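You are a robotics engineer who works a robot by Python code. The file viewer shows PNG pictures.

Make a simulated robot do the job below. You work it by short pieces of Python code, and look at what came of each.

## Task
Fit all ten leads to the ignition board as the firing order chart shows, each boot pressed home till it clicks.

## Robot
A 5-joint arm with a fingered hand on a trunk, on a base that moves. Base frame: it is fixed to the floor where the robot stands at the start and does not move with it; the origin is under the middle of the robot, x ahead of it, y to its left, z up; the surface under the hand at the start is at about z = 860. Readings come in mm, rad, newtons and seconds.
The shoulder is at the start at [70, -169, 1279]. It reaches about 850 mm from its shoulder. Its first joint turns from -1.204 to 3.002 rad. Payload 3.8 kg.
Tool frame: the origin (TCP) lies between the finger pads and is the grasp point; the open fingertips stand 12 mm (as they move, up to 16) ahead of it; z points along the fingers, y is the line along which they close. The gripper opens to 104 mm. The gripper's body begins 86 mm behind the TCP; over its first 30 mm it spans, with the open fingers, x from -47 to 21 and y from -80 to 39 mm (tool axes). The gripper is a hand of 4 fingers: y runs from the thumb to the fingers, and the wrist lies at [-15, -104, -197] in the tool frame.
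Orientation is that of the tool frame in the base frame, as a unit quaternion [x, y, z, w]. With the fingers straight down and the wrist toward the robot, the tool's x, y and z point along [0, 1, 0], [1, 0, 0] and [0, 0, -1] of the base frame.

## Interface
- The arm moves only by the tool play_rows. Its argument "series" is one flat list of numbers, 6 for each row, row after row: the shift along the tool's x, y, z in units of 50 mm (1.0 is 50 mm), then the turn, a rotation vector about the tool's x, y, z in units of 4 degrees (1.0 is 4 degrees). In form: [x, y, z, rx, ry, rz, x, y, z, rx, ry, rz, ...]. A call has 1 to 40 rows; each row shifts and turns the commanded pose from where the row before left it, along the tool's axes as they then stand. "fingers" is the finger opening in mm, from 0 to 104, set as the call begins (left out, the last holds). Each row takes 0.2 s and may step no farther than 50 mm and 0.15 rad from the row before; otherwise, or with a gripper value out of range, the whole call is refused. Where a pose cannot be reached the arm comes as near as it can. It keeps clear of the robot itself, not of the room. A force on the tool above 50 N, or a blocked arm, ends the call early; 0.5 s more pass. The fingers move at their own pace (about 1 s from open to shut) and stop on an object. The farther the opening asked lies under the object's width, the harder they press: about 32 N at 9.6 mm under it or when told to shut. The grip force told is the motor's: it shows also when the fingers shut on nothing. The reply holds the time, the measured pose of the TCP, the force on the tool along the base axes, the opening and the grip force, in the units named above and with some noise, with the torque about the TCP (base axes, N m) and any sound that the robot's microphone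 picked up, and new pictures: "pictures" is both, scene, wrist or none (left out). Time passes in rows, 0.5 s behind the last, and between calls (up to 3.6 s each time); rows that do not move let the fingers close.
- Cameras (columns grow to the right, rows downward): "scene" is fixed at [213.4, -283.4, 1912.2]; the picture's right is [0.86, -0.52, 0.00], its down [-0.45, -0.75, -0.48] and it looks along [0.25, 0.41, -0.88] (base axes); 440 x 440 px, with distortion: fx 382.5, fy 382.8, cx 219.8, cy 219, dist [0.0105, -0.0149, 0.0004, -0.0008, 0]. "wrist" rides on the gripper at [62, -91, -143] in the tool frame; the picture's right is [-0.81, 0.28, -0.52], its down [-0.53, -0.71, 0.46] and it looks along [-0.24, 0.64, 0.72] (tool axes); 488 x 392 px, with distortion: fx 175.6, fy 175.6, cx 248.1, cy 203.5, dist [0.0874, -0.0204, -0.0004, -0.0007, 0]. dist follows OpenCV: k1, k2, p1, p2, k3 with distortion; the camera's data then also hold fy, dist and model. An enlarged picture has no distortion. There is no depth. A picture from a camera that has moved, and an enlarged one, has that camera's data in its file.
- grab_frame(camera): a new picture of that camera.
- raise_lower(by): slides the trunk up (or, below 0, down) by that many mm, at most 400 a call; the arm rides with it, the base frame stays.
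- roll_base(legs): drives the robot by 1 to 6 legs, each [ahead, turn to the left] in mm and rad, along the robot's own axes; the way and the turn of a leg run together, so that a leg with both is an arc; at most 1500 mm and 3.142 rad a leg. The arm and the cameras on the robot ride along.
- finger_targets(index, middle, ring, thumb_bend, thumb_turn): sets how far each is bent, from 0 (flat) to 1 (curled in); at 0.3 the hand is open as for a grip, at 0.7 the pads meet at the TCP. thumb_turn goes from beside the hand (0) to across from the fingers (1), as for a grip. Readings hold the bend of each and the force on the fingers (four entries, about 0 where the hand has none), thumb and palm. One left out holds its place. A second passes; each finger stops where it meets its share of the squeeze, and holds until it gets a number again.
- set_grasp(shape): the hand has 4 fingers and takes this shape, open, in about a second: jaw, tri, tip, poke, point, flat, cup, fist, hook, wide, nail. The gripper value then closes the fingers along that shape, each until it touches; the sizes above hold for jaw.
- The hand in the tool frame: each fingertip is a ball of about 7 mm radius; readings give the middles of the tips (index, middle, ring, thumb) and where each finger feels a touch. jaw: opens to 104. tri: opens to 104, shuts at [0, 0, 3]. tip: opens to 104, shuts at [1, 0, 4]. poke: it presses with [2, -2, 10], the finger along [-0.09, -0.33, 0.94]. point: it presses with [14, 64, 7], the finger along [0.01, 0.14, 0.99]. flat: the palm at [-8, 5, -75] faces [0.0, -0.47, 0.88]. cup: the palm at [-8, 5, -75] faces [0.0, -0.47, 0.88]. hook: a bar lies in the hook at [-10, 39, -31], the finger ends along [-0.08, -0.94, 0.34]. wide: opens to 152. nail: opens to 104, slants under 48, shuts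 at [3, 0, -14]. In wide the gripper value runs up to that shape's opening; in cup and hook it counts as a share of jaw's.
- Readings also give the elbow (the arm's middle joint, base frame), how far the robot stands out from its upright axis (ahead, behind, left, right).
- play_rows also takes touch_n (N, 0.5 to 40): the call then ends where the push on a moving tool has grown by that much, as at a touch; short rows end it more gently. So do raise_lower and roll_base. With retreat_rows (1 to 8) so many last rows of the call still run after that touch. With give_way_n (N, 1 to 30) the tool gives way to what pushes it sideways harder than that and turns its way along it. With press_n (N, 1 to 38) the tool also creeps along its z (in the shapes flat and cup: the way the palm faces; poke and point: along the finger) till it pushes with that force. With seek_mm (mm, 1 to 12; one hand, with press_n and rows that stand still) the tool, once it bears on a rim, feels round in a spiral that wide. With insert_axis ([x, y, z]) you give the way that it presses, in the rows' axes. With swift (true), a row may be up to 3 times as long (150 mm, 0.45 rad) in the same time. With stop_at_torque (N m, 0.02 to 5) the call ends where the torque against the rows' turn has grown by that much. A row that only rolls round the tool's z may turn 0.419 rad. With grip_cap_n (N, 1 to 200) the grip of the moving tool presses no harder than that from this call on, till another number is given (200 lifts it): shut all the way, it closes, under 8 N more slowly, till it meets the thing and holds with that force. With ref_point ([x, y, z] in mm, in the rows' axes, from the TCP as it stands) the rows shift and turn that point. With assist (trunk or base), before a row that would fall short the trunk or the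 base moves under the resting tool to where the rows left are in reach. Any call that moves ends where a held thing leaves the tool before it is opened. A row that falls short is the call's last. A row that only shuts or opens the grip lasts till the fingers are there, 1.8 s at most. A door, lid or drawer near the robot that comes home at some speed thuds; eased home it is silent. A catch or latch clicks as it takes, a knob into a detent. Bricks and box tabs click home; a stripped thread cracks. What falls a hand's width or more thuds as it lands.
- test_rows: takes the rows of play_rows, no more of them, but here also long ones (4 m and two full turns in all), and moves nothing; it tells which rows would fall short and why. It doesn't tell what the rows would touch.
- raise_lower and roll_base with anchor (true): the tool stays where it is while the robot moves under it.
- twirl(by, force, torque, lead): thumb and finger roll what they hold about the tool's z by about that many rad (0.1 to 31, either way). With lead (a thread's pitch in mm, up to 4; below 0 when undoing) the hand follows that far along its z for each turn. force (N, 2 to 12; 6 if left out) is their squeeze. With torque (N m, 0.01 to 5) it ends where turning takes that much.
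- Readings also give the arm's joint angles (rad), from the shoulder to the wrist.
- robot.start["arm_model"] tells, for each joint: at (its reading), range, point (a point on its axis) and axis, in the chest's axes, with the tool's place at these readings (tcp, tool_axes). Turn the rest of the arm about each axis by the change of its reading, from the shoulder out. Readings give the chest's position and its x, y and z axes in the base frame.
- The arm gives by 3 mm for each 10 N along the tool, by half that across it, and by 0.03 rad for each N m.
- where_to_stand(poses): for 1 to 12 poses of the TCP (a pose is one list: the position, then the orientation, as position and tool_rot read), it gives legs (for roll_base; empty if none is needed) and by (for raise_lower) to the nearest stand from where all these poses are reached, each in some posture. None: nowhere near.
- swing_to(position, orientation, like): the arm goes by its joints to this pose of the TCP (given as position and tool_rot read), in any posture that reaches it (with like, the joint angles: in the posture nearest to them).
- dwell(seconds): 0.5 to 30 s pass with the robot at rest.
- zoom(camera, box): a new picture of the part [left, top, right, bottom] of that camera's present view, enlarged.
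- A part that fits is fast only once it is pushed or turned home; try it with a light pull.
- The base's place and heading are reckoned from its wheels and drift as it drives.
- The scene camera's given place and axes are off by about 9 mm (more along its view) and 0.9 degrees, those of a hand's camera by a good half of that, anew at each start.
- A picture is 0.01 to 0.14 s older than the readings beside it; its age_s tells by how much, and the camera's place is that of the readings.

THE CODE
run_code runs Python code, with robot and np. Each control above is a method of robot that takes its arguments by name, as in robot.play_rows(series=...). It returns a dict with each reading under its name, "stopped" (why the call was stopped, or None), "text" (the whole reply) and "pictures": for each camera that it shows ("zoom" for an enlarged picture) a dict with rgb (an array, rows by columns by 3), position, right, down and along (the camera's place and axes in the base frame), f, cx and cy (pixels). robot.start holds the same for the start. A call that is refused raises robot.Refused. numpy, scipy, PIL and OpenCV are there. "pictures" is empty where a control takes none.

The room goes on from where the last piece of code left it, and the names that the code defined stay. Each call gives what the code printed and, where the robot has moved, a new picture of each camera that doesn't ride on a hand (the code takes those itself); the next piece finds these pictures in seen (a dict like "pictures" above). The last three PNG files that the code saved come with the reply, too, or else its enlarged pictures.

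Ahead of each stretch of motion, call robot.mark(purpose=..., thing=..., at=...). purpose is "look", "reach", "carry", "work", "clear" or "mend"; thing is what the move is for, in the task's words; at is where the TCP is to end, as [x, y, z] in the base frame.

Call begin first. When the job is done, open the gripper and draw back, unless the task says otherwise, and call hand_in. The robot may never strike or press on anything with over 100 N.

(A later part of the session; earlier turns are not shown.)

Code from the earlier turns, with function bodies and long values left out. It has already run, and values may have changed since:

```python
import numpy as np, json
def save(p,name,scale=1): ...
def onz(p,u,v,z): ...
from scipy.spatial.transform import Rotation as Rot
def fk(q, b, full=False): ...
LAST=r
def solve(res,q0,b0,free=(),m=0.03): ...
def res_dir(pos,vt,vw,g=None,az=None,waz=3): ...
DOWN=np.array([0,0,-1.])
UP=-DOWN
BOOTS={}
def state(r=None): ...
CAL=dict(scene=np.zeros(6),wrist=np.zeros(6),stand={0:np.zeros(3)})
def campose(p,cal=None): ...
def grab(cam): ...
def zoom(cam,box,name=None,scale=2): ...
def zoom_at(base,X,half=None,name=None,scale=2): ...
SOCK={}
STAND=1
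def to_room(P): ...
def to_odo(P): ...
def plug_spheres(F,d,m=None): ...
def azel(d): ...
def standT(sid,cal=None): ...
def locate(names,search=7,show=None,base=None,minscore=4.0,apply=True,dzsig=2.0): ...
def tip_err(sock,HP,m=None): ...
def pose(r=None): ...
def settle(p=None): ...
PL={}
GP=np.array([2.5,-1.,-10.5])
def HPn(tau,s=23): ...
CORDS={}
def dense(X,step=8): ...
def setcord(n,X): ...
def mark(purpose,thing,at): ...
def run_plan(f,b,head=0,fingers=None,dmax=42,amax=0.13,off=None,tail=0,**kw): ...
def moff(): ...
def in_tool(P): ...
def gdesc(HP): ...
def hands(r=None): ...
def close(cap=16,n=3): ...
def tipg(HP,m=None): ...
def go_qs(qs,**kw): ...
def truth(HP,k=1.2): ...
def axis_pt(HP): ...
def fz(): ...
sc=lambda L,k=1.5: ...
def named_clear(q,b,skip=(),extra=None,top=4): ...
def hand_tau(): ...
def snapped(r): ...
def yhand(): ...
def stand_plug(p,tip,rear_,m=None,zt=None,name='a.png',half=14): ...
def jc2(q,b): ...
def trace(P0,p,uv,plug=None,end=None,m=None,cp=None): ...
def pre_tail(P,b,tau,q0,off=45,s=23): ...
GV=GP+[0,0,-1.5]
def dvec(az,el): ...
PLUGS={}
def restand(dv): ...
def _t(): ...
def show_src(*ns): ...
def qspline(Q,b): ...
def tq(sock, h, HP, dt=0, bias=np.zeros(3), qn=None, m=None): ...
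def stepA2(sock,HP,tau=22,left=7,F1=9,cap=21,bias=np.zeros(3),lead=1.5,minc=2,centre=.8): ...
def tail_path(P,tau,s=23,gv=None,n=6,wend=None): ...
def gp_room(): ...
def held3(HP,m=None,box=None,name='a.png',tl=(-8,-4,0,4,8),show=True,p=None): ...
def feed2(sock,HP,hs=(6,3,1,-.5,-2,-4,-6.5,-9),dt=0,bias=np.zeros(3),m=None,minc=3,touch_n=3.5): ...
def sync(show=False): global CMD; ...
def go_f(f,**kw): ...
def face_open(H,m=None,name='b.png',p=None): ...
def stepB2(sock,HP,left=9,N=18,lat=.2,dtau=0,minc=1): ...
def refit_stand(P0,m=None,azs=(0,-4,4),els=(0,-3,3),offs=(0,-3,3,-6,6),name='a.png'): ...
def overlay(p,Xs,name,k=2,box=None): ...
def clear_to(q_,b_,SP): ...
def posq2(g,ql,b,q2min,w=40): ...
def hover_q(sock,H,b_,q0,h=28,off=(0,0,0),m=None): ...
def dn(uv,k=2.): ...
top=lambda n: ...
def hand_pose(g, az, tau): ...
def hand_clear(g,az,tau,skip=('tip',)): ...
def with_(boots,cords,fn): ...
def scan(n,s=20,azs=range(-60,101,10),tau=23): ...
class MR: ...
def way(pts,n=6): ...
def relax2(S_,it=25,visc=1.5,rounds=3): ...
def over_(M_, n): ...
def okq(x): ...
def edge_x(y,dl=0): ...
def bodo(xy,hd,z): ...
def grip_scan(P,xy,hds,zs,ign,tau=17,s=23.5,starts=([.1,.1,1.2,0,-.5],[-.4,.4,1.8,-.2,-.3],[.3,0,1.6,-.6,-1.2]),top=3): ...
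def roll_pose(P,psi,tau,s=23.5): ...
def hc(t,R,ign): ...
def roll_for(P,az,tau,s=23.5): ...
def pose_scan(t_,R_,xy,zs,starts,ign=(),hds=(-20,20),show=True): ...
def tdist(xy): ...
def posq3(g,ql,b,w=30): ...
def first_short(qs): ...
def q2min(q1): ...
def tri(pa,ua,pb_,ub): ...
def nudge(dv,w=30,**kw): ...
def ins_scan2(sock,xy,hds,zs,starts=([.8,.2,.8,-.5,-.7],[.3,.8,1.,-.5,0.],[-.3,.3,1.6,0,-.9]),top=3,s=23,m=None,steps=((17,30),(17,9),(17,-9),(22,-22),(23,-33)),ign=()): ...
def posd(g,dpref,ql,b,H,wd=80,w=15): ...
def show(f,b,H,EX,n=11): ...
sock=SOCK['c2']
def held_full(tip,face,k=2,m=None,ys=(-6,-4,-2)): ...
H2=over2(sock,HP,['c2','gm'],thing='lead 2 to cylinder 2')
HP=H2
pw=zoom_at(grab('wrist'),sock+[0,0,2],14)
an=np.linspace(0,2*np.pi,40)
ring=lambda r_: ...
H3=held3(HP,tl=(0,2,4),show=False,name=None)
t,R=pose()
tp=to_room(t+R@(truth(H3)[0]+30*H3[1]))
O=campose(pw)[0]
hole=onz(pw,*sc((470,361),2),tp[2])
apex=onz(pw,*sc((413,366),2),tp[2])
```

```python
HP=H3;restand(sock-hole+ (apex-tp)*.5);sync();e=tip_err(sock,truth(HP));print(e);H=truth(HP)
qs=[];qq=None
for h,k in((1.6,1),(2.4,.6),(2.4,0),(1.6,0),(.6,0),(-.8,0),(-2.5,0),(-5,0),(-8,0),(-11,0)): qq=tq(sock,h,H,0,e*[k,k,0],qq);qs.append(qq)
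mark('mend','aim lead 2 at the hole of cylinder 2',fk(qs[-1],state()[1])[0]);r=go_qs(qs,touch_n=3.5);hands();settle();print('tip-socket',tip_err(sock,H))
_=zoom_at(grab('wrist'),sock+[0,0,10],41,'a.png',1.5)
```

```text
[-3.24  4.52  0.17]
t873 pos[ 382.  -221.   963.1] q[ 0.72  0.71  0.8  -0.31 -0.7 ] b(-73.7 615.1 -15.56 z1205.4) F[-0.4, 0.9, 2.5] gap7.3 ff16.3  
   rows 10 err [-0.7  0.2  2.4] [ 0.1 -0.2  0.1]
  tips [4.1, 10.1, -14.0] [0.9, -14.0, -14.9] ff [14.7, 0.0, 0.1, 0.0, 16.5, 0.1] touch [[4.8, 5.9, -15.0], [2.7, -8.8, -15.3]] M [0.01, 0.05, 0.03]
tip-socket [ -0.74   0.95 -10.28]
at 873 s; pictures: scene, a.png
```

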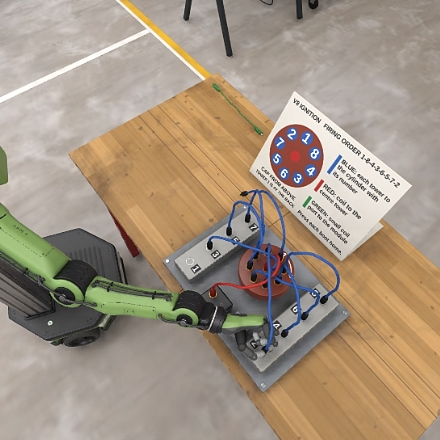

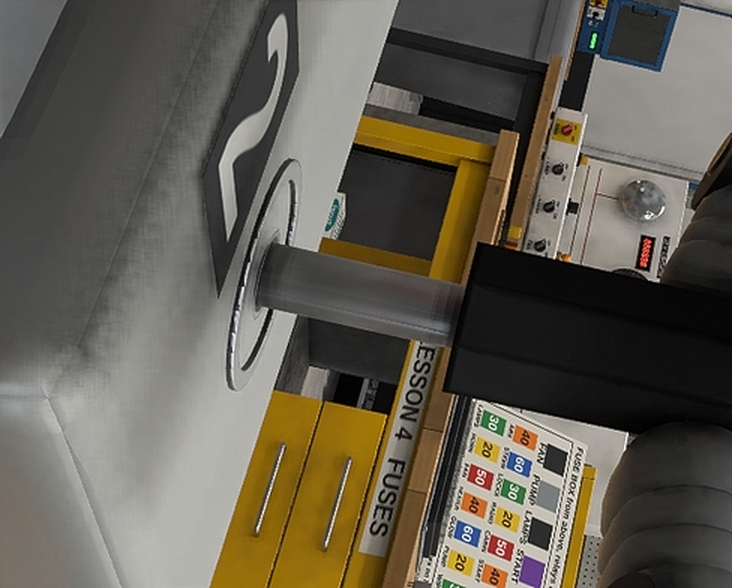

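```python
UNR=0.
def shift_qs(HP,dvs,taus):
    c,s=axis_pt(HP);q,b=state();t,R=pose();tm,Rm=fk(q,b);dR=R@Rm.T;off=t-tm;qs=[];qq=q;g0=t+R@c;n=len(dvs)
    for i,(dv,tau) in enumerate(zip(dvs,taus)):
        v=R.T@DOWN;v=Rot.from_rotvec([0,np.arctan2(v[2],v[0])-np.radians(tau),0]).apply(v);v[1]*=1-UNR*min(1,1.3*(i+1)/n);v/=np.linalg.norm(v)
        qq,_,e=solve(lambda t_,R_:np.r_[t_+off+dR@R_@c-g0-dv,200*(dR@R_@v-DOWN)],qq,b);qs.append(qq)
    return qs
def zhand(): z=pose()[1][:,2]*[1,1,0];return z/np.linalg.norm(z)
mark('work','press lead 2 into cylinder 2',pose()[0]-[0,0,20])
UNR=.7
try: r=stepA2(sock,HP,tau=24,bias=-1*yhand()-1.2*zhand(),left=8,minc=3)
finally: UNR=0.
print(named_clear(*state(),(),None,5),pose()[1].T@DOWN)
_=zoom_at(grab('wrist'),sock+[0,0,15],45,'a.png',1.5)
```

```text
gh [-0.67  0.93 43.08] clear [(13, 'finger', 'bootc4'), (13, 'finger', 'bootc4'), (12, 'finger', 'bootc4'), (12, 'finger', 'bootc4'), (12, 'finger', 'bootc4'), (12, 'thenar', 'mod')]
t875 pos[ 380.4 -220.5  953.4] q[ 0.79  0.69  0.74 -0.42 -0.78] b(-73.9 615.4 -15.55 z1204.1) F[2.1, -0.5, 9.6] gap7.4 ff20.8  ['mean force: [1.99, -0.86, 9.79]']
   rows 8 err [0.9 0.2 8.3] [-0.1 -0.3  0.8]
  tips [2.8, 10.2, -13.9] [1.1, -13.2, -15.8] ff [20.0, 0.0, 0.1, 0.1, 18.7, 0.0] touch [[4.3, 6.6, -15.3], [1.9, -9.1, -15.3]] M [0.04, -0.1, -0.01]
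  grip pt [-0.81 -0.51 34.99] s 23.4
  moment at pin [-0.08  0.01] shift [0.1 0.9]
[(11, 'finger', 'bootc4'), (16, 'finger', 'cordL4c'), (16, 'thenar', 'mod'), (18, 'cam', 'coil'), (18, 'thenar', 'bankR')] [ 0.91 -0.06  0.4 ]
at 875 s; pictures: scene, a.png
```

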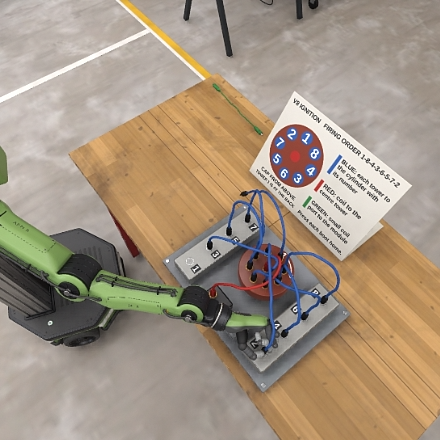

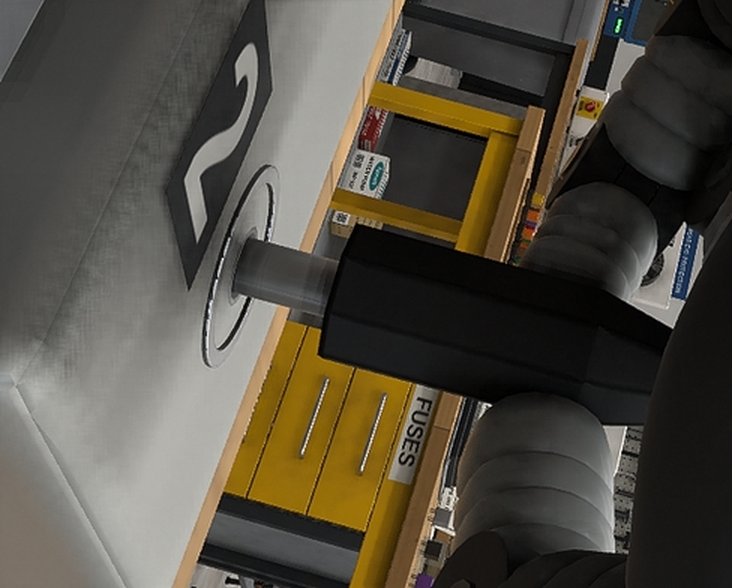

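```python
r=stepB2(sock,HP,left=14,N=18,lat=.1,dtau=3,minc=-8);print(snapped(r),[l for l in r['text'].split('\n') if 'heard' in l])
print(named_clear(*state(),(),None,5))
_=zoom_at(grab('wrist'),sock+[0,0,15],45,'a.png',1.5)
```

```text
moment at pin [-0.08  0.01] shift [0.1 0.9]
clear (5, 'thenar', 'mod') tau 23.935159777045367
t877 pos[ 381.  -219.2  939.1] q[ 0.83  0.68  0.67 -0.41 -0.76] b(-75.7 616.7 -15.57 z1204.1) F[-0.8, -3.1, 19.0] gap7.1 ff20.7  ['mean force: [-0.06, -3.29, 18.29]', 'heard: snap']
   rows 11 err [ 2.6  0.4 12.8] [-0.4 -0.6  1. ]
  tips [3.1, 9.9, -12.6] [0.7, -13.7, -15.6] ff [19.6, 0.0, 0.1, 0.1, 20.0, 0.1] touch [[4.3, 6.0, -14.3], [1.1, -9.5, -16.3]] M [0.19, -0.1, -0.01]
  grip pt [-1.52  1.03 22.2 ] s 23.4
  moment at pin [ 0.02 -0.07] shift [-0.8 -0.2]
True ['heard: snap']
[(4, 'thenar', 'mod'), (8, 'thenar', 'bankR'), (11, 'cam', 'coil'), (11, 'finger', 'bootc4'), (19, 'wrist', 'cordRc')]
at 877 s; pictures: scene, a.png
```

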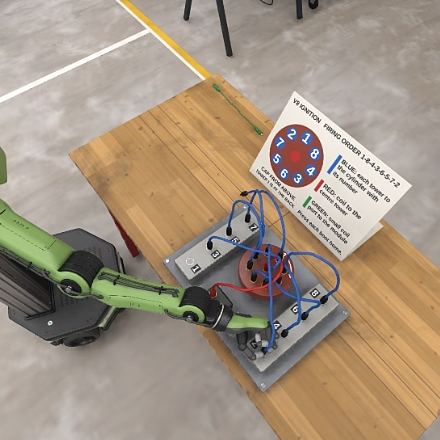

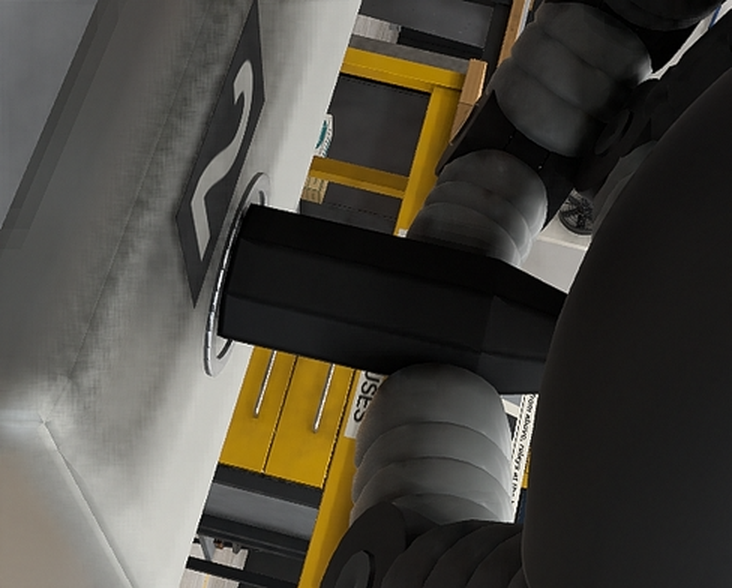

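```python
def pull(HP,thing,N=4,k=.40,lat=.36):
    t,R=pose();mark('work','light pull on '+thing,t+[0,0,2])
    for i in range(3):
        tau=hand_tau();F=fz();D=(F[2]+N)*k*(np.array([0,0,1.])+lat*yhand())+F*[.4,.4,0]
        qs=shift_qs(HP,[D*s for s in((.35,.7,.9,1) if D[2]>5 else(.6,1))],[tau]*4);r=go_qs(qs+[qs[-1]]*2);t1,_=settle()
        if fz()[2]<-1.8: break
        k=float(np.clip(D[2]/max(F[2]-fz()[2],1),.4,.9))
    print('moved',t1-t);return r
r=pull(HP,'lead 2 at cylinder 2',k=.68,lat=.15)
_=zoom_at(grab('wrist'),sock+[0,0,15],45,'a.png',1.5)
ps=zoom('scene',[170,175,360,365]);save(ps,'b.png',2)
S1=grab('scene');pz=zoom_at(S1,np.array([625,242,890.]),26);save(pz,'c.png',2)
```

```text
t878 pos[ 380.5 -219.8  942.2] q[ 0.83  0.68  0.69 -0.45 -0.77] b(-74.2 613.4 -15.54 z1204.9) F[-1.7, 1.5, 1.6] gap6.7 ff21.1  ['mean force: [-1.64, 1.63, 1.25]']
   rows 6 err [-0.   1.4  0.8] [-0.1 -0.2  0.2]
t879 pos[ 379.9 -221.   941.5] q[ 0.82  0.68  0.71 -0.46 -0.76] b(-72.0 612.4 -15.53 z1205.6) F[0.4, 2.9, -5.2] gap6.6 ff21.3  ['mean force: [1.16, 2.4, -5.91]']
   rows 4 err [-0.6 -0.4 -4.6] [-0.  -0.2  0.1]
moved [ 0.37 -1.45  0.78]
at 879 s; pictures: scene, a.png, b.png, c.png
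```

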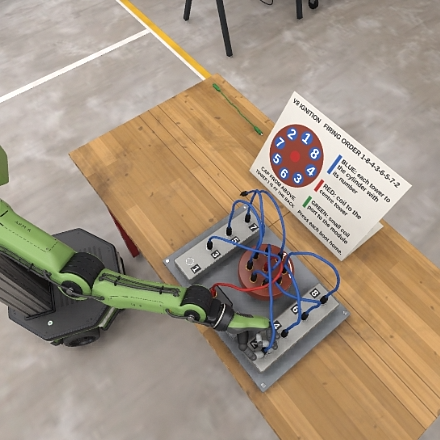

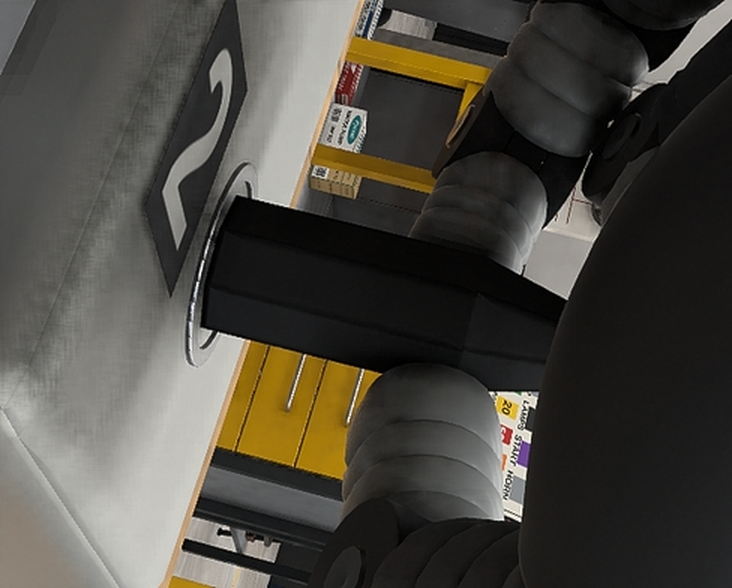

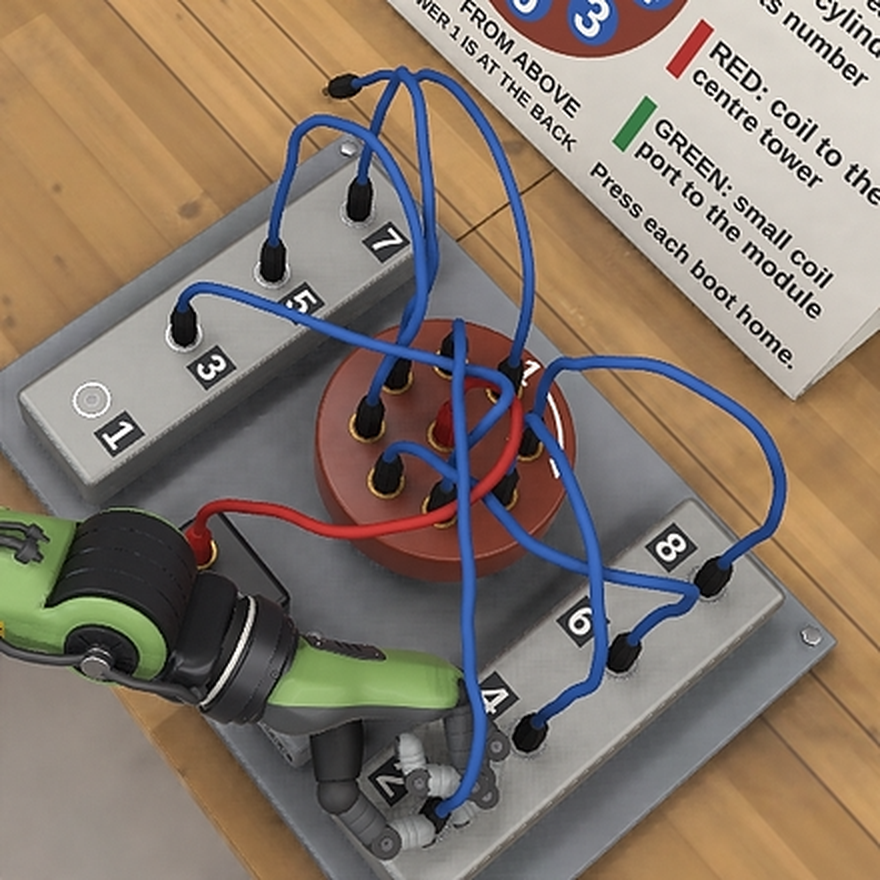

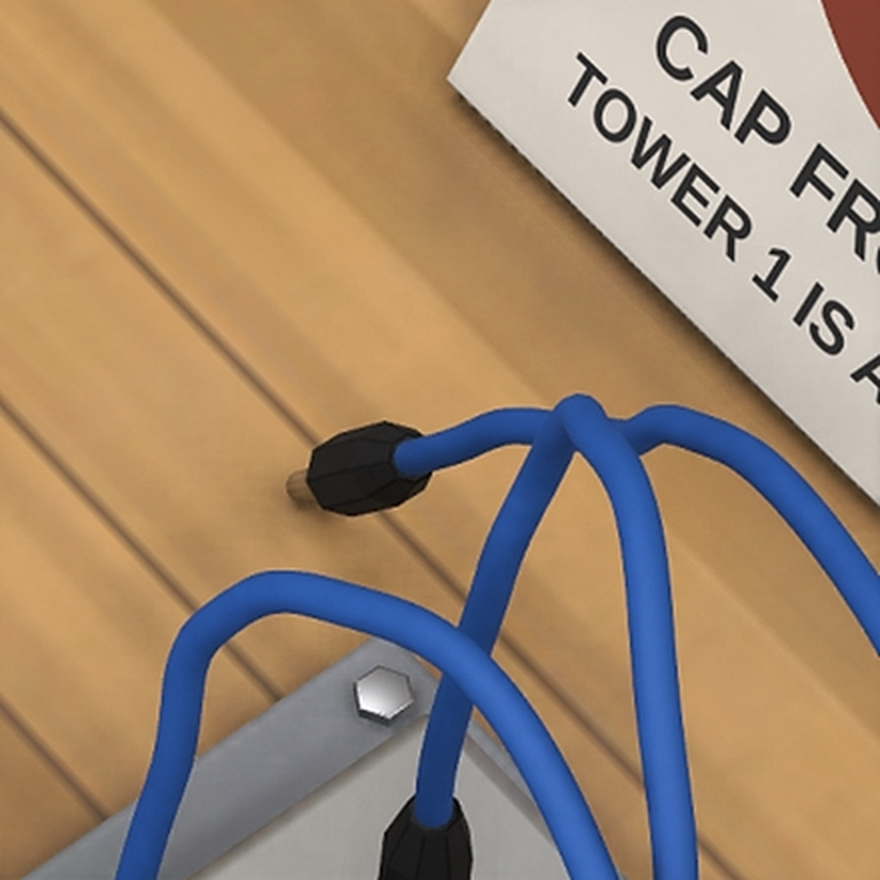

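```python
BOOTS['c2']=SOCK['c2'].copy()
def retr(n,a,c,uv,plug=None):
    X,T=trace(top(a),ps,dn(uv),end=None if plug is not None else(top(c),DOWN),plug=plug);setcord(n,X if plug is not None else X[:17]);print(n,X[:17:2].round(0).astype(int).tolist())
retr('Rc','coil','tc',[(205,535),(210,510),(250,507),(300,520),(350,531),(420,522),(470,500),(505,460),(518,420),(505,392),(475,383),(450,395),(443,420)])
retr('L2c','t2','c2',[(455,345),(459,322),(461,400),(465,500),(470,600),(478,700),(478,770),(465,800),(442,812)])
retr('L3c','c3','t3',[(185,310),(200,290),(240,292),(300,320),(380,348),(440,360),(490,378),(508,400),(490,425),(465,450),(445,490)])
retr('L6c','t6','c6',[(388,460),(400,448),(430,458),(490,500),(540,550),(600,575),(660,585),(692,592),(670,612),(635,635)])
P1=stand_plug(pz,(149.5,244),(205,228),name='a.png');PL['L1t']=P1;PLUGS['L1']=P1
retr('L1','t1',None,[(515,360),(528,290),(520,210),(495,140),(455,90),(420,73),(380,77),(358,84)],plug=P1)
overlay(ps,[(dense(X,6),(255,255,0)) for X in CORDS.values()],'b.png',2)
overlay(grab('wrist'),[(dense(X,6),(255,255,0)) for X in CORDS.values()],'c.png',2)
```

```text
top 1088 rms 8.4
Rc [[354, 1, 962], [353, -6, 1006], [355, -23, 1047], [372, -49, 1078], [406, -73, 1088], [449, -73, 1081], [482, -49, 1062], [502, -27, 1030], [509, -18, 987]]
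top 1073 rms 3.2
L2c [[537, 18, 987], [526, 6, 1028], [504, -20, 1057], [480, -54, 1071], [457, -92, 1071], [436, -129, 1060], [418, -162, 1037], [399, -184, 1004], [387, -191, 962]]
top 1100 rms 6.0
L3c [[415, 125, 962], [415, 113, 1005], [413, 94, 1044], [419, 66, 1078], [437, 31, 1098], [463, -4, 1096], [484, -34, 1071], [487, -52, 1031], [482, -55, 987]]
top 1104 rms 3.3
L6c [[464, -24, 987], [458, -33, 1030], [453, -52, 1069], [456, -85, 1098], [471, -126, 1104], [496, -157, 1085], [517, -172, 1050], [525, -175, 1006], [525, -173, 962]]
face [606.86 246.48 886.  ] az 88.0 el -58.7 fit 86/103 0.08
top 1065 rms 1.0
L1 [[555, -13, 987], [564, 1, 1028], [578, 31, 1056], [591, 72, 1065], [599, 114, 1055], [603, 150, 1029], [604, 179, 996], [605, 203, 958], [606, 226, 920]]
at 879 s; pictures: a.png, b.png, c.png
```

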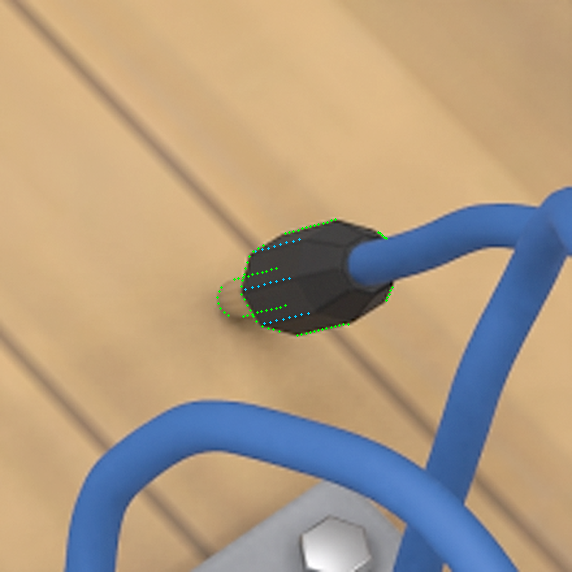

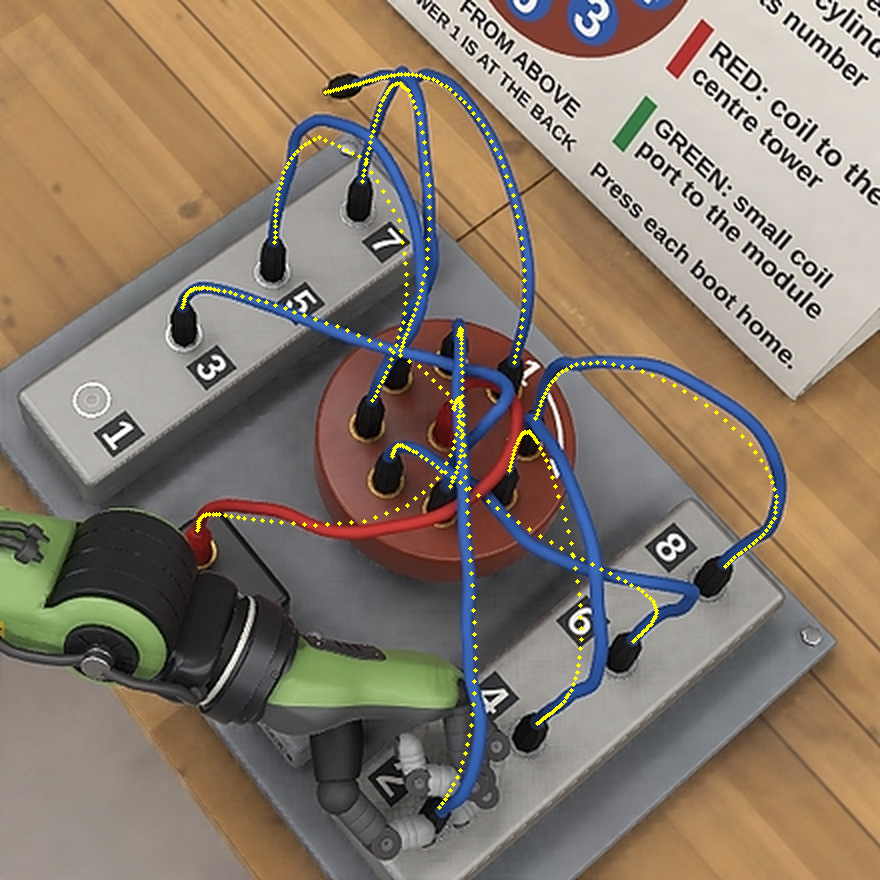

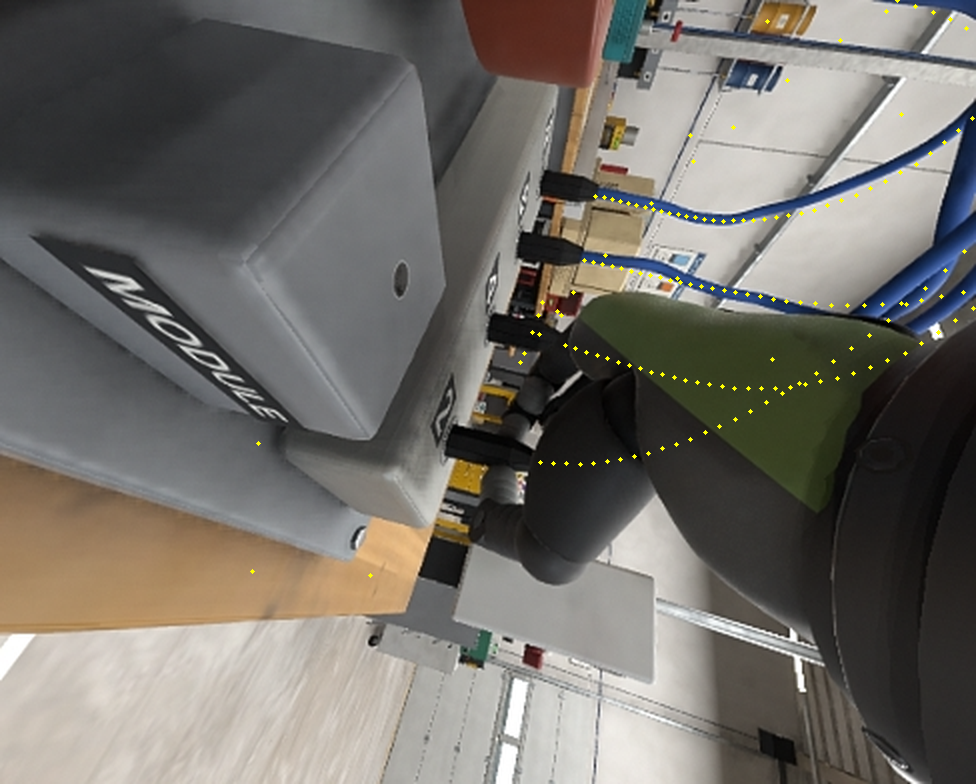

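```python
sync();q,b=state();B_=standT(STAND)[0];dd=B_.T@P1[1]
qg,qp=pre_tail(P1,b,17,[.9,0,.9,-.9,-.85],off=42,s=23.5);print(np.round(azel(B_@fk(qg,b)[1][:,2])),jc2(qg,b))
g0=to_room(fk(q,b)[0]+fk(q,b)[1]@GP);Hn=HPn(24)
q1=posd(g0+[-1,20,14],DOWN,q,b,Hn);q2=posd(g0+[-32,42,34],DOWN,q1,b,Hn);q3=posd([280,-70,1000],DOWN,q2,b,Hn,30);q4=posd([290,110,1020],DOWN,q3*.6+qp*.4,b,Hn,20);q5=posd([440,245,1010],dvec(90,-70),q3*.3+qp*.7,b,Hn,20)
f=qspline([q,q1,q2,q3,q4,q5,qp],b)
for s in np.r_[0,.01,.02,.04,np.linspace(0.06,1,20)]: x=f(s);t2,R2=fk(x,b);print('%.2f'%s,to_room(t2+R2@GP).round(0),x,np.round(azel(B_@R2[:,2])),named_clear(x,b,(),None,2))
run_plan(f,b,head=1,off=moff(),dmax=40,amax=.12,dry=True)
```

```text
grasp [ 0.71  0.03  1.16 -0.71 -0.82] 0.0 [(5, 'tip', 'plugL1'), (8, 'curl', 'cordL1'), (19, 'tip', 'plate')] pre [ 0.65  0.    1.37 -0.84 -0.84] 0.0 [(33, 'tip', 'plugL1'), (37, 'tip', 'cordL1')]
[-53. -43.] 107.24935183507775
0.00 [ 385. -196.  947.] [ 0.82  0.68  0.71 -0.46 -0.76] [-93. -27.] [(-8, 'curl', 'cordL2c'), (-2, 'curl', 'bootc2')]
0.01 [ 385. -192.  950.] [ 0.8   0.68  0.76 -0.49 -0.77] [-93. -26.] [(-4, 'curl', 'cordL2c'), (3, 'curl', 'bootc2')]
0.02 [ 386. -187.  953.] [ 0.77  0.68  0.81 -0.52 -0.77] [-93. -25.] [(0, 'curl', 'cordL2c'), (6, 'tip', 'bootc2')]
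0.04 [ 385. -178.  959.] [ 0.73  0.69  0.9  -0.57 -0.78] [-93. -24.] [(6, 'curl', 'cordL2c'), (8, 'cuff', 'cordRc')]
0.06 [ 380. -171.  965.] [ 0.69  0.7   0.98 -0.62 -0.76] [-93. -24.] [(8, 'cuff', 'cordRc'), (8, 'curl', 'cordL2c')]
0.11 [ 359. -157.  978.] [ 0.58  0.75  1.17 -0.75 -0.67] [-94. -24.] [(11, 'cuff', 'cordRc'), (24, 'tip', 'bootc2')]
0.16 [ 334. -142.  987.] [ 0.49  0.81  1.34 -0.89 -0.57] [-97. -25.] [(23, 'cuff', 'cordRc'), (41, 'tip', 'bootc2')]
0.21 [ 310. -122.  992.] [ 0.4   0.86  1.5  -1.03 -0.49] [-100.  -25.] [(31, 'palm', 'cordRc'), (60, 'tip', 'mod')]
0.26 [291. -96. 996.] [ 0.32  0.89  1.65 -1.17 -0.43] [-102.  -25.] [(26, 'palm', 'cordRc'), (55, 'palm', 'bootcoil')]
0.31 [ 279.  -63. 1001.] [ 0.26  0.91  1.8  -1.28 -0.41] [-102.  -24.] [(21, 'palm', 'cordRc'), (47, 'finger', 'bootcoil')]
0.36 [ 275.  -24. 1007.] [ 0.21  0.91  1.95 -1.37 -0.41] [-100.  -24.] [(17, 'finger', 'cordRc'), (40, 'finger', 'bootcoil')]
0.41 [ 276.   19. 1013.] [ 0.17  0.89  2.09 -1.43 -0.44] [-96. -23.] [(38, 'tip', 'cordRc'), (50, 'tip', 'bootcoil')]
0.46 [ 280.   61. 1017.] [ 0.15  0.84  2.21 -1.47 -0.48] [-90. -24.] [(71, 'tip', 'cordRc'), (76, 'tip', 'bootcoil')]
0.51 [ 288.  100. 1020.] [ 0.15  0.76  2.3  -1.48 -0.53] [-84. -25.] [(75, 'finger', 'cordL3c'), (87, 'tip', 'bankL')]
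0.55 [ 302.  135. 1019.] [ 0.16  0.66  2.35 -1.47 -0.58] [-79. -27.] [(74, 'tip', 'cordL3c'), (84, 'tip', 'bootc3')]
0.60 [ 324.  164. 1018.] [ 0.2   0.54  2.35 -1.44 -0.64] [-73. -29.] [(76, 'tip', 'cordL3c'), (83, 'tip', 'bootc3')]
0.65 [ 353.  191. 1016.] [ 0.24  0.4   2.31 -1.39 -0.69] [-68. -32.] [(87, 'tip', 'cordL3c'), (90, 'tip', 'bootc3')]
0.70 [ 388.  216. 1014.] [ 0.3   0.28  2.24 -1.34 -0.74] [-62. -35.] [(96, 'tip', 'bootc3'), (96, 'tip', 'cordL3c')]
0.75 [ 426.  238. 1011.] [ 0.36  0.17  2.14 -1.27 -0.77] [-57. -37.] [(101, 'tip', 'bootc3'), (104, 'tip', 'cordL3c')]
0.80 [ 465.  254. 1006.] [ 0.42  0.09  2.01 -1.19 -0.8 ] [-53. -38.] [(91, 'elbow', 'table'), (107, 'tip', 'bankL')]
0.85 [501. 263. 995.] [ 0.48  0.04  1.87 -1.11 -0.82] [-51. -39.] [(74, 'elbow', 'table'), (102, 'tip', 'bankL')]
0.90 [535. 266. 979.] [ 0.53  0.02  1.71 -1.02 -0.83] [-50. -40.] [(64, 'elbow', 'table'), (84, 'tip', 'cordL1')]
0.95 [564. 264. 958.] [ 0.59  0.01  1.54 -0.93 -0.83] [-50. -42.] [(58, 'tip', 'plugL1'), (59, 'elbow', 'table')]
1.00 [588. 259. 935.] [ 0.65  0.    1.37 -0.84 -0.84] [-51. -43.] [(33, 'tip', 'plugL1'), (37, 'tip', 'cordL1')]
21 every row is in reach
at 879 s; pictures: scene
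```

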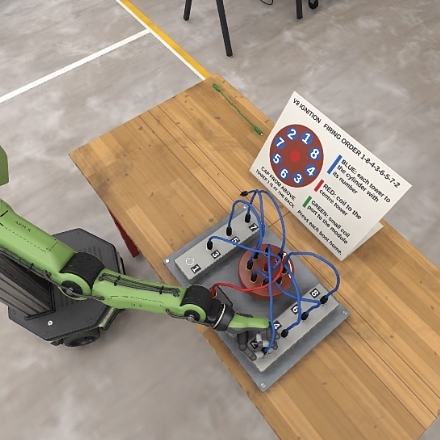

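```python
mark('clear','let go of lead 2 and go on to lead 1',fk(qp,b)[0]);go_f(f,head=2,fingers=25,dmax=38);print(named_clear(*state()))
P=refit_stand(P1,offs=(0,-3,3,-6,6));print(P1[0],azel(P1[1]));save(grab('wrist'),'c.png',2)
```

```text
t886 pos[606.1 227.9 929.8] q[ 0.65  0.01  1.36 -0.83 -0.83] b(-72.5 614.3 -15.55 z1204.4) F[-0.2, 0.0, 0.1] gap25.6 ff0.1  
   rows 23 err [-0.8 -0.8 -0.1] [-0.1 -0.   0.4]
[(32, 'tip', 'plugL1'), (36, 'tip', 'cordL1'), (55, 'tip', 'plate'), (58, 'elbow', 'table')]
face [606.63 250.07 887.44] az 92.0 el -57.3 fit 93/95 0.09 fc 1.0
[606.86 246.48 886.  ] (np.float64(88.0312642840099), np.float64(-58.72587112936358))
at 886 s; pictures: scene, a.png, c.png
```

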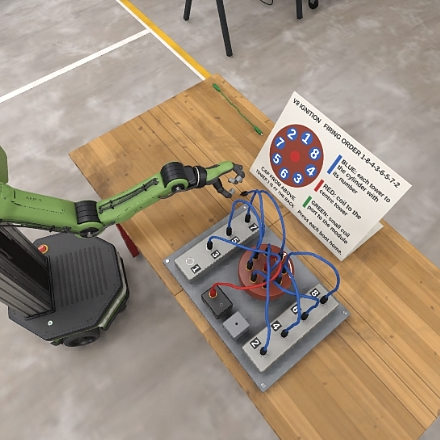

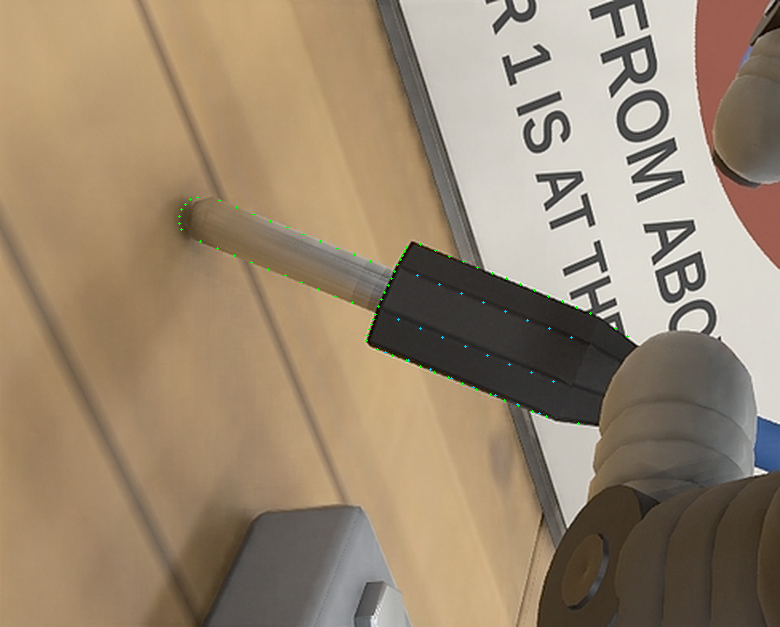

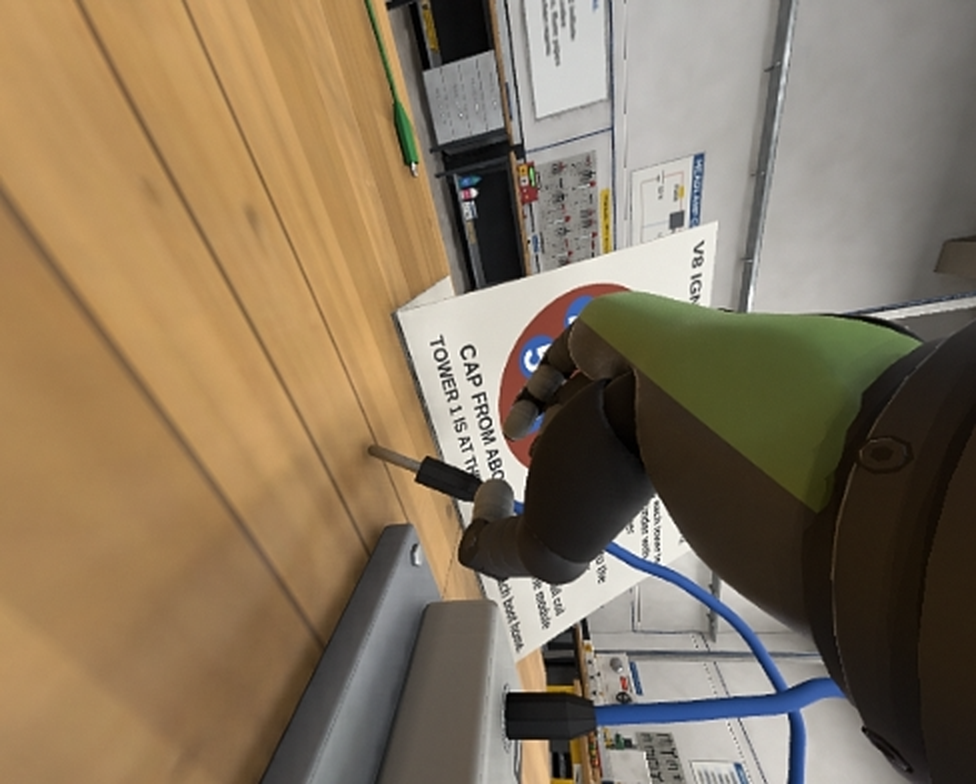

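```python
dS=P1[1]*.6+P[1]*.4;dS/=np.linalg.norm(dS);Pm=(P[0]-P[1]*15+dS*15,dS,P[2])
qs=tail_path(Pm,17,24.5,gv=GV+[0,0,-1.6])
mark('reach',"lead 1's free boot",fk(qs[-1],state()[1])[0]);r=go_qs(qs,touch_n=5);hands();settle()
P2b=refit_stand(Pm,azs=(0,),offs=(0,-2,2));H=in_tool(P2b);print(gdesc(H));print(gdesc(in_tool(Pm)))
```

```text
[ 0.67  0.01  1.31 -0.81 -0.83] [ 0.1  0.5 31.2] tau 16 dy -0.01 [(23, 'tip', 'plugL1'), (27, 'tip', 'cordL1')]
[ 0.69  0.02  1.25 -0.78 -0.82] [ 0.   0.1 20.8] tau 16 dy -0.01 [(15, 'tip', 'plugL1'), (19, 'tip', 'cordL1')]
[ 0.7   0.02  1.2  -0.76 -0.82] [ 0.  -0.  11.6] tau 17 dy -0.00 [(8, 'tip', 'plugL1'), (12, 'tip', 'cordL1')]
[ 0.72  0.03  1.16 -0.74 -0.81] [ 0. -0.  5.] tau 17 dy -0.00 [(5, 'tip', 'plugL1'), (9, 'tip', 'cordL1')]
[ 0.73  0.03  1.14 -0.73 -0.81] [ 0.  -0.   1.2] tau 17 dy -0.00 [(3, 'tip', 'plugL1'), (7, 'tip', 'cordL1')]
[ 0.73  0.03  1.14 -0.73 -0.81] [-0.  0.  0.] tau 17 dy 0.00 [(3, 'tip', 'plugL1'), (7, 'tip', 'cordL1')]
res 0.0 [-53. -43.] [-56. -45.]
t888 pos[624.5 203.4 901.1] q[ 0.73  0.03  1.13 -0.74 -0.81] b(-72.5 614.2 -15.55 z1204.4) F[0.4, -0.2, 0.8] gap25.6 ff0.1  
   rows 6 err [-0.6 -1.2  0.2] [0.2 0.  0.1]
  tips [2.0, 19.6, -13.8] [1.8, -20.9, -15.1] ff [0.0, 0.0, 0.1, 0.1, 0.1, 0.0] touch None M [0.0, 0.01, 0.01]
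face [610.1  247.84 887.64] az 84.6 el -59.5 fit 75/92 0.10 fc 1.0
s 23.3 axis-GP [ 0.6  0.6 -1.8] mid -0.6 tau 19.7 dy 0.031
s 24.7 axis-GP [ 1.1 -0.9 -3.5] mid -0.6 tau 17.2 dy 0.002
at 888 s; pictures: scene, a.png
```

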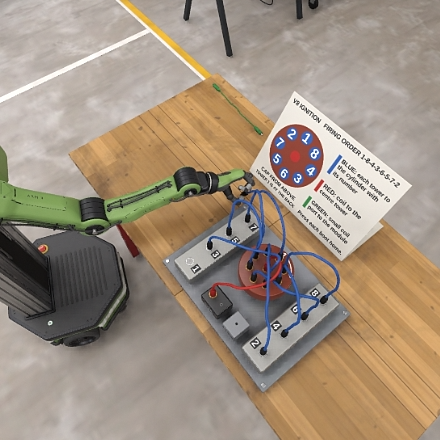

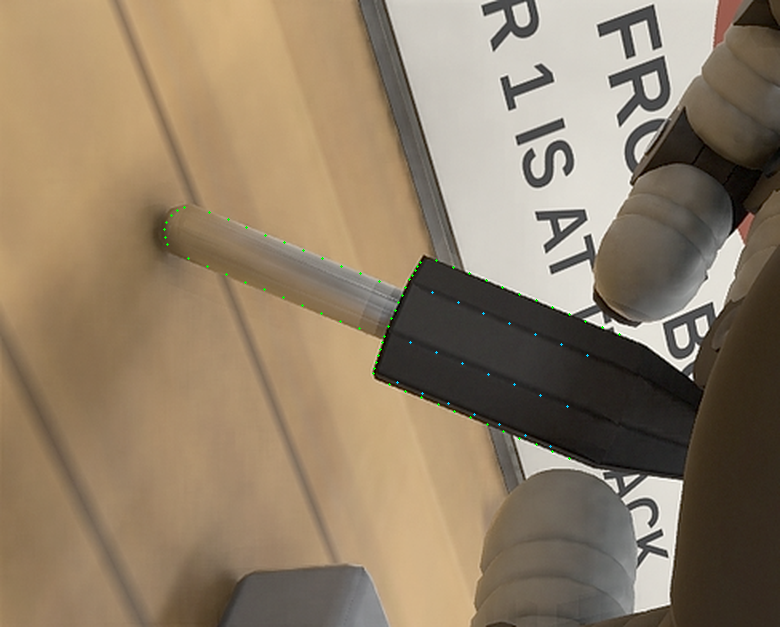

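```python
r=close(16,5);settle();HP=held3((H[0]+[.3,-.5,-1.7],H[1],H[2]),tl=(-4,0,4),show=True);face_open(HP)
```

```text
t891 pos[624.5 203.8 901.6] q[ 0.73  0.03  1.14 -0.74 -0.81] b(-72.6 614.3 -15.55 z1204.4) F[-0.6, 0.2, -0.2] gap9.0 ff15.9  ['mean force: [0.0, 0.02, 0.0]']
  tips [3.8, 10.7, -13.4] [3.1, -13.2, -16.3] ff [15.0, 0.0, 0.0, 0.1, 15.2, 0.0] touch [[3.5, 6.7, -13.5], [3.3, -8.7, -13.9]] M [0.02, 0.0, 0.02]
-4 s 23.6 axis-GP [ 0.3  0.5 -1.2] mid -1.2 tau 13.6 dy -0.017 tip [54.92 -1.41  0.88] kinds [(20, 20), (20, 26), (0, 10), (4, 7), (0, 19)] rms 0.084 sc 24.5
0 s 24.6 axis-GP [ 0.3  0.6 -1. ] mid -1.2 tau 17.1 dy 0.022 tip [55.01  0.83  4.58] kinds [(20, 20), (20, 26), (0, 10), (3, 7), (19, 19)] rms 0.093 sc 32.3
4 s 24.6 axis-GP [ 0.3  0.6 -1. ] mid -1.2 tau 17.4 dy 0.026 tip [54.9   1.02  4.8 ] kinds [(20, 20), (20, 26), (0, 10), (4, 7), (19, 19)] rms 0.089 sc 34.3
held s 24.6 axis-GP [ 0.3  0.6 -1. ] mid -1.2 tau 17.3 dy 0.024 tip [54.96  0.92  4.69] n 2
face opens -4.2 (model -5.4) shift 0.17 rms 0.017 n 45
at 891 s; pictures: scene, a.png, b.png
```

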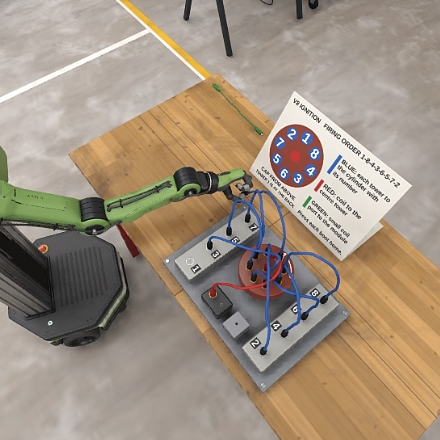

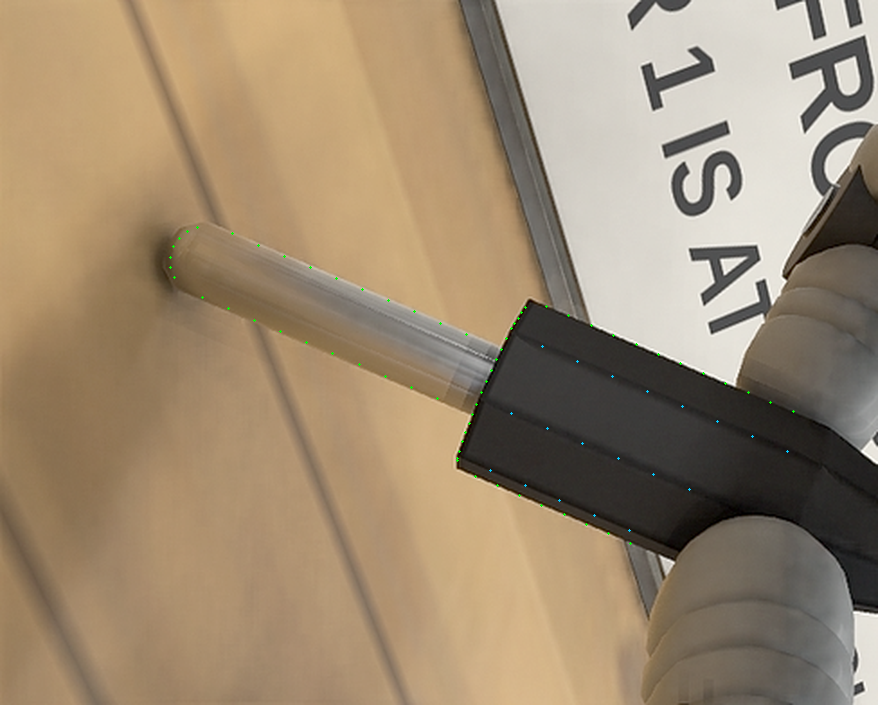

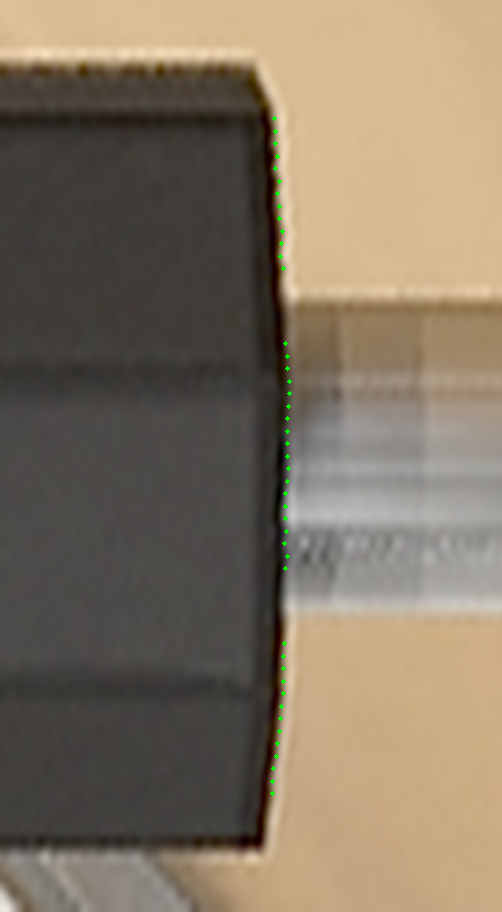

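```python
XL1=CORDS['L1'].copy();setcord('L1',None);PLUGS.pop('L1');sock=SOCK['c1'];sync();q,b=state();EX=plug_spheres(HP[0],HP[1]);g0=gp_room()
qh=hover_q(sock,truth(HP),b,[.05,.55,2.05,-1.,-.7],30,(-2,2,0))
qa=posd(g0+[-8,4,55],dvec(88,-60),q,b,HP);qb=posd([535,238,1035],dvec(100,-62),qa,b,HP);qc=posd([430,200,1052],dvec(120,-70),qb,b,HP);qd=posd([362,138,1040],dvec(140,-82),qh,b,HP)
f=qspline([q,qa,qb,qc,qd,qh],b);show(f,b,HP,EX,13)
for h,ta in((9,17),(-9,17),(-22,22),(-33,24)):
    H_=HPn(ta,24.5);x,_,e=solve(res_dir(to_odo(sock)+[0,0,h],H_[1],DOWN,g=tipg(H_)),qh,b,m=.05);print(h,x,round(azel(fk(x,b)[1][:,2])[0]),'sv%.0f'%jc2(x,b),named_clear(x,b,(),None,3))
show_src('ringfit','kind')
```

```text
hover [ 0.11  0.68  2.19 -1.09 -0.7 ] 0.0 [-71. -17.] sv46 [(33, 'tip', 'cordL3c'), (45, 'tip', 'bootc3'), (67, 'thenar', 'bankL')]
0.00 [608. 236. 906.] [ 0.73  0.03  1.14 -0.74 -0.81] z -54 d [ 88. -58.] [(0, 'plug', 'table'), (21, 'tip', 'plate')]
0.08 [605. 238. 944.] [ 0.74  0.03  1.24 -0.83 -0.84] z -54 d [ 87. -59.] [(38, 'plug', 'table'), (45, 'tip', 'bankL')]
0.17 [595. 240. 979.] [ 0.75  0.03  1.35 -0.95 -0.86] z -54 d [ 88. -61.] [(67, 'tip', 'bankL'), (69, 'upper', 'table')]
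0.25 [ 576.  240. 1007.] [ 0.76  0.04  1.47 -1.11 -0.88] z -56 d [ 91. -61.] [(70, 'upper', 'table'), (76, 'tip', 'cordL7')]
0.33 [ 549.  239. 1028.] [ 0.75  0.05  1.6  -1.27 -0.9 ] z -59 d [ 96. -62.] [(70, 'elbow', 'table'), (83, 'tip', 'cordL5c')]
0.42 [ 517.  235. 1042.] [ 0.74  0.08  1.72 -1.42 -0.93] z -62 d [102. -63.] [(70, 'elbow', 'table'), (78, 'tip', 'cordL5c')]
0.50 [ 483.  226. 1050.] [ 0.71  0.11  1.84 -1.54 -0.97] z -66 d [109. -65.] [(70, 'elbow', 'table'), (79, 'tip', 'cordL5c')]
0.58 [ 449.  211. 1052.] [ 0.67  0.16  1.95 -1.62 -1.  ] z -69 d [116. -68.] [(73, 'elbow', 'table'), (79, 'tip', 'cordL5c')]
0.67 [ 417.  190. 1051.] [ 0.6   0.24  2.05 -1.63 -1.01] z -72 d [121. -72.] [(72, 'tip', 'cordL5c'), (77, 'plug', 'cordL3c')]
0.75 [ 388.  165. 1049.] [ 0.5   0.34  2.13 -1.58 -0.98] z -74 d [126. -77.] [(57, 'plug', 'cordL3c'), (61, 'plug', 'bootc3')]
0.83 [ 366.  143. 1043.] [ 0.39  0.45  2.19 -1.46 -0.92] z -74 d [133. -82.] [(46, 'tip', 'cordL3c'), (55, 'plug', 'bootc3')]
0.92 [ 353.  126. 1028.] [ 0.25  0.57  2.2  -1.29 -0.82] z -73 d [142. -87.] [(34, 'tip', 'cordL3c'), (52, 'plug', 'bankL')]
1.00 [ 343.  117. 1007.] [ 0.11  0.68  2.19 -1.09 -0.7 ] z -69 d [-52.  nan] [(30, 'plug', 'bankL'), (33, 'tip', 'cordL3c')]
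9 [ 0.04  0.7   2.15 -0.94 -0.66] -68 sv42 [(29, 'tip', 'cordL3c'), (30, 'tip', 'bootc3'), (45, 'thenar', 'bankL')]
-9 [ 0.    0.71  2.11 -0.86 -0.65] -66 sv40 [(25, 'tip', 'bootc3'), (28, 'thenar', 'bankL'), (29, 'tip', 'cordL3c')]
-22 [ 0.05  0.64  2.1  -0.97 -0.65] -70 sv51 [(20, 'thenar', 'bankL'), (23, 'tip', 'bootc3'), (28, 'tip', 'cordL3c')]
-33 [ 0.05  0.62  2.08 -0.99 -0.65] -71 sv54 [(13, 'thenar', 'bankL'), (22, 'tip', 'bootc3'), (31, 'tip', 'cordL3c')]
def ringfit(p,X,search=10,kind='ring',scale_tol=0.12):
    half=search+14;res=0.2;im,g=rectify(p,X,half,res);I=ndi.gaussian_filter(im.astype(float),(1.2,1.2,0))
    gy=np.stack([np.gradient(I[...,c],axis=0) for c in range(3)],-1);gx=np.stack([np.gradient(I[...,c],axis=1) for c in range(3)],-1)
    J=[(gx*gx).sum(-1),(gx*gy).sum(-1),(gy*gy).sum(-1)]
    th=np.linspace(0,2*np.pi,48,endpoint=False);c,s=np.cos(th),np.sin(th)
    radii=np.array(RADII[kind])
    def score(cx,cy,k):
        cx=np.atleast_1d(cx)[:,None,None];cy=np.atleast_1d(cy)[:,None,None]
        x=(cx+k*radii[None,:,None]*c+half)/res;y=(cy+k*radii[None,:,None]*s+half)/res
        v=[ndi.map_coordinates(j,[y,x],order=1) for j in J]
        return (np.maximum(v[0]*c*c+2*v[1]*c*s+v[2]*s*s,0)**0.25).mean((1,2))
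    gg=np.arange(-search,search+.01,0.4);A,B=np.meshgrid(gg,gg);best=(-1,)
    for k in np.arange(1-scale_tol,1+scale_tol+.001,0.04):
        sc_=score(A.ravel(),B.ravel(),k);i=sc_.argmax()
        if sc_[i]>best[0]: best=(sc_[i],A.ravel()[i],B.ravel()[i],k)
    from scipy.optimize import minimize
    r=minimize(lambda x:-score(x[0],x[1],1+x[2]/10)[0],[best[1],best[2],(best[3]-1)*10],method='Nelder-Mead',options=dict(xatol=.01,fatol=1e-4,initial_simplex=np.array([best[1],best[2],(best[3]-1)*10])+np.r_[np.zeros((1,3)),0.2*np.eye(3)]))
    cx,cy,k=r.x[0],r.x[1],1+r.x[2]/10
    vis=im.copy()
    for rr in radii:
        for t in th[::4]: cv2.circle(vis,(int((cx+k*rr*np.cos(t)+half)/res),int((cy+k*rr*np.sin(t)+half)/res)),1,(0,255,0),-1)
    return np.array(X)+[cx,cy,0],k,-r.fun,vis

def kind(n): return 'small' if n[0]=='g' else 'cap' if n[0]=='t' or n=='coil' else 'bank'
at 891 s; pictures: scene
```

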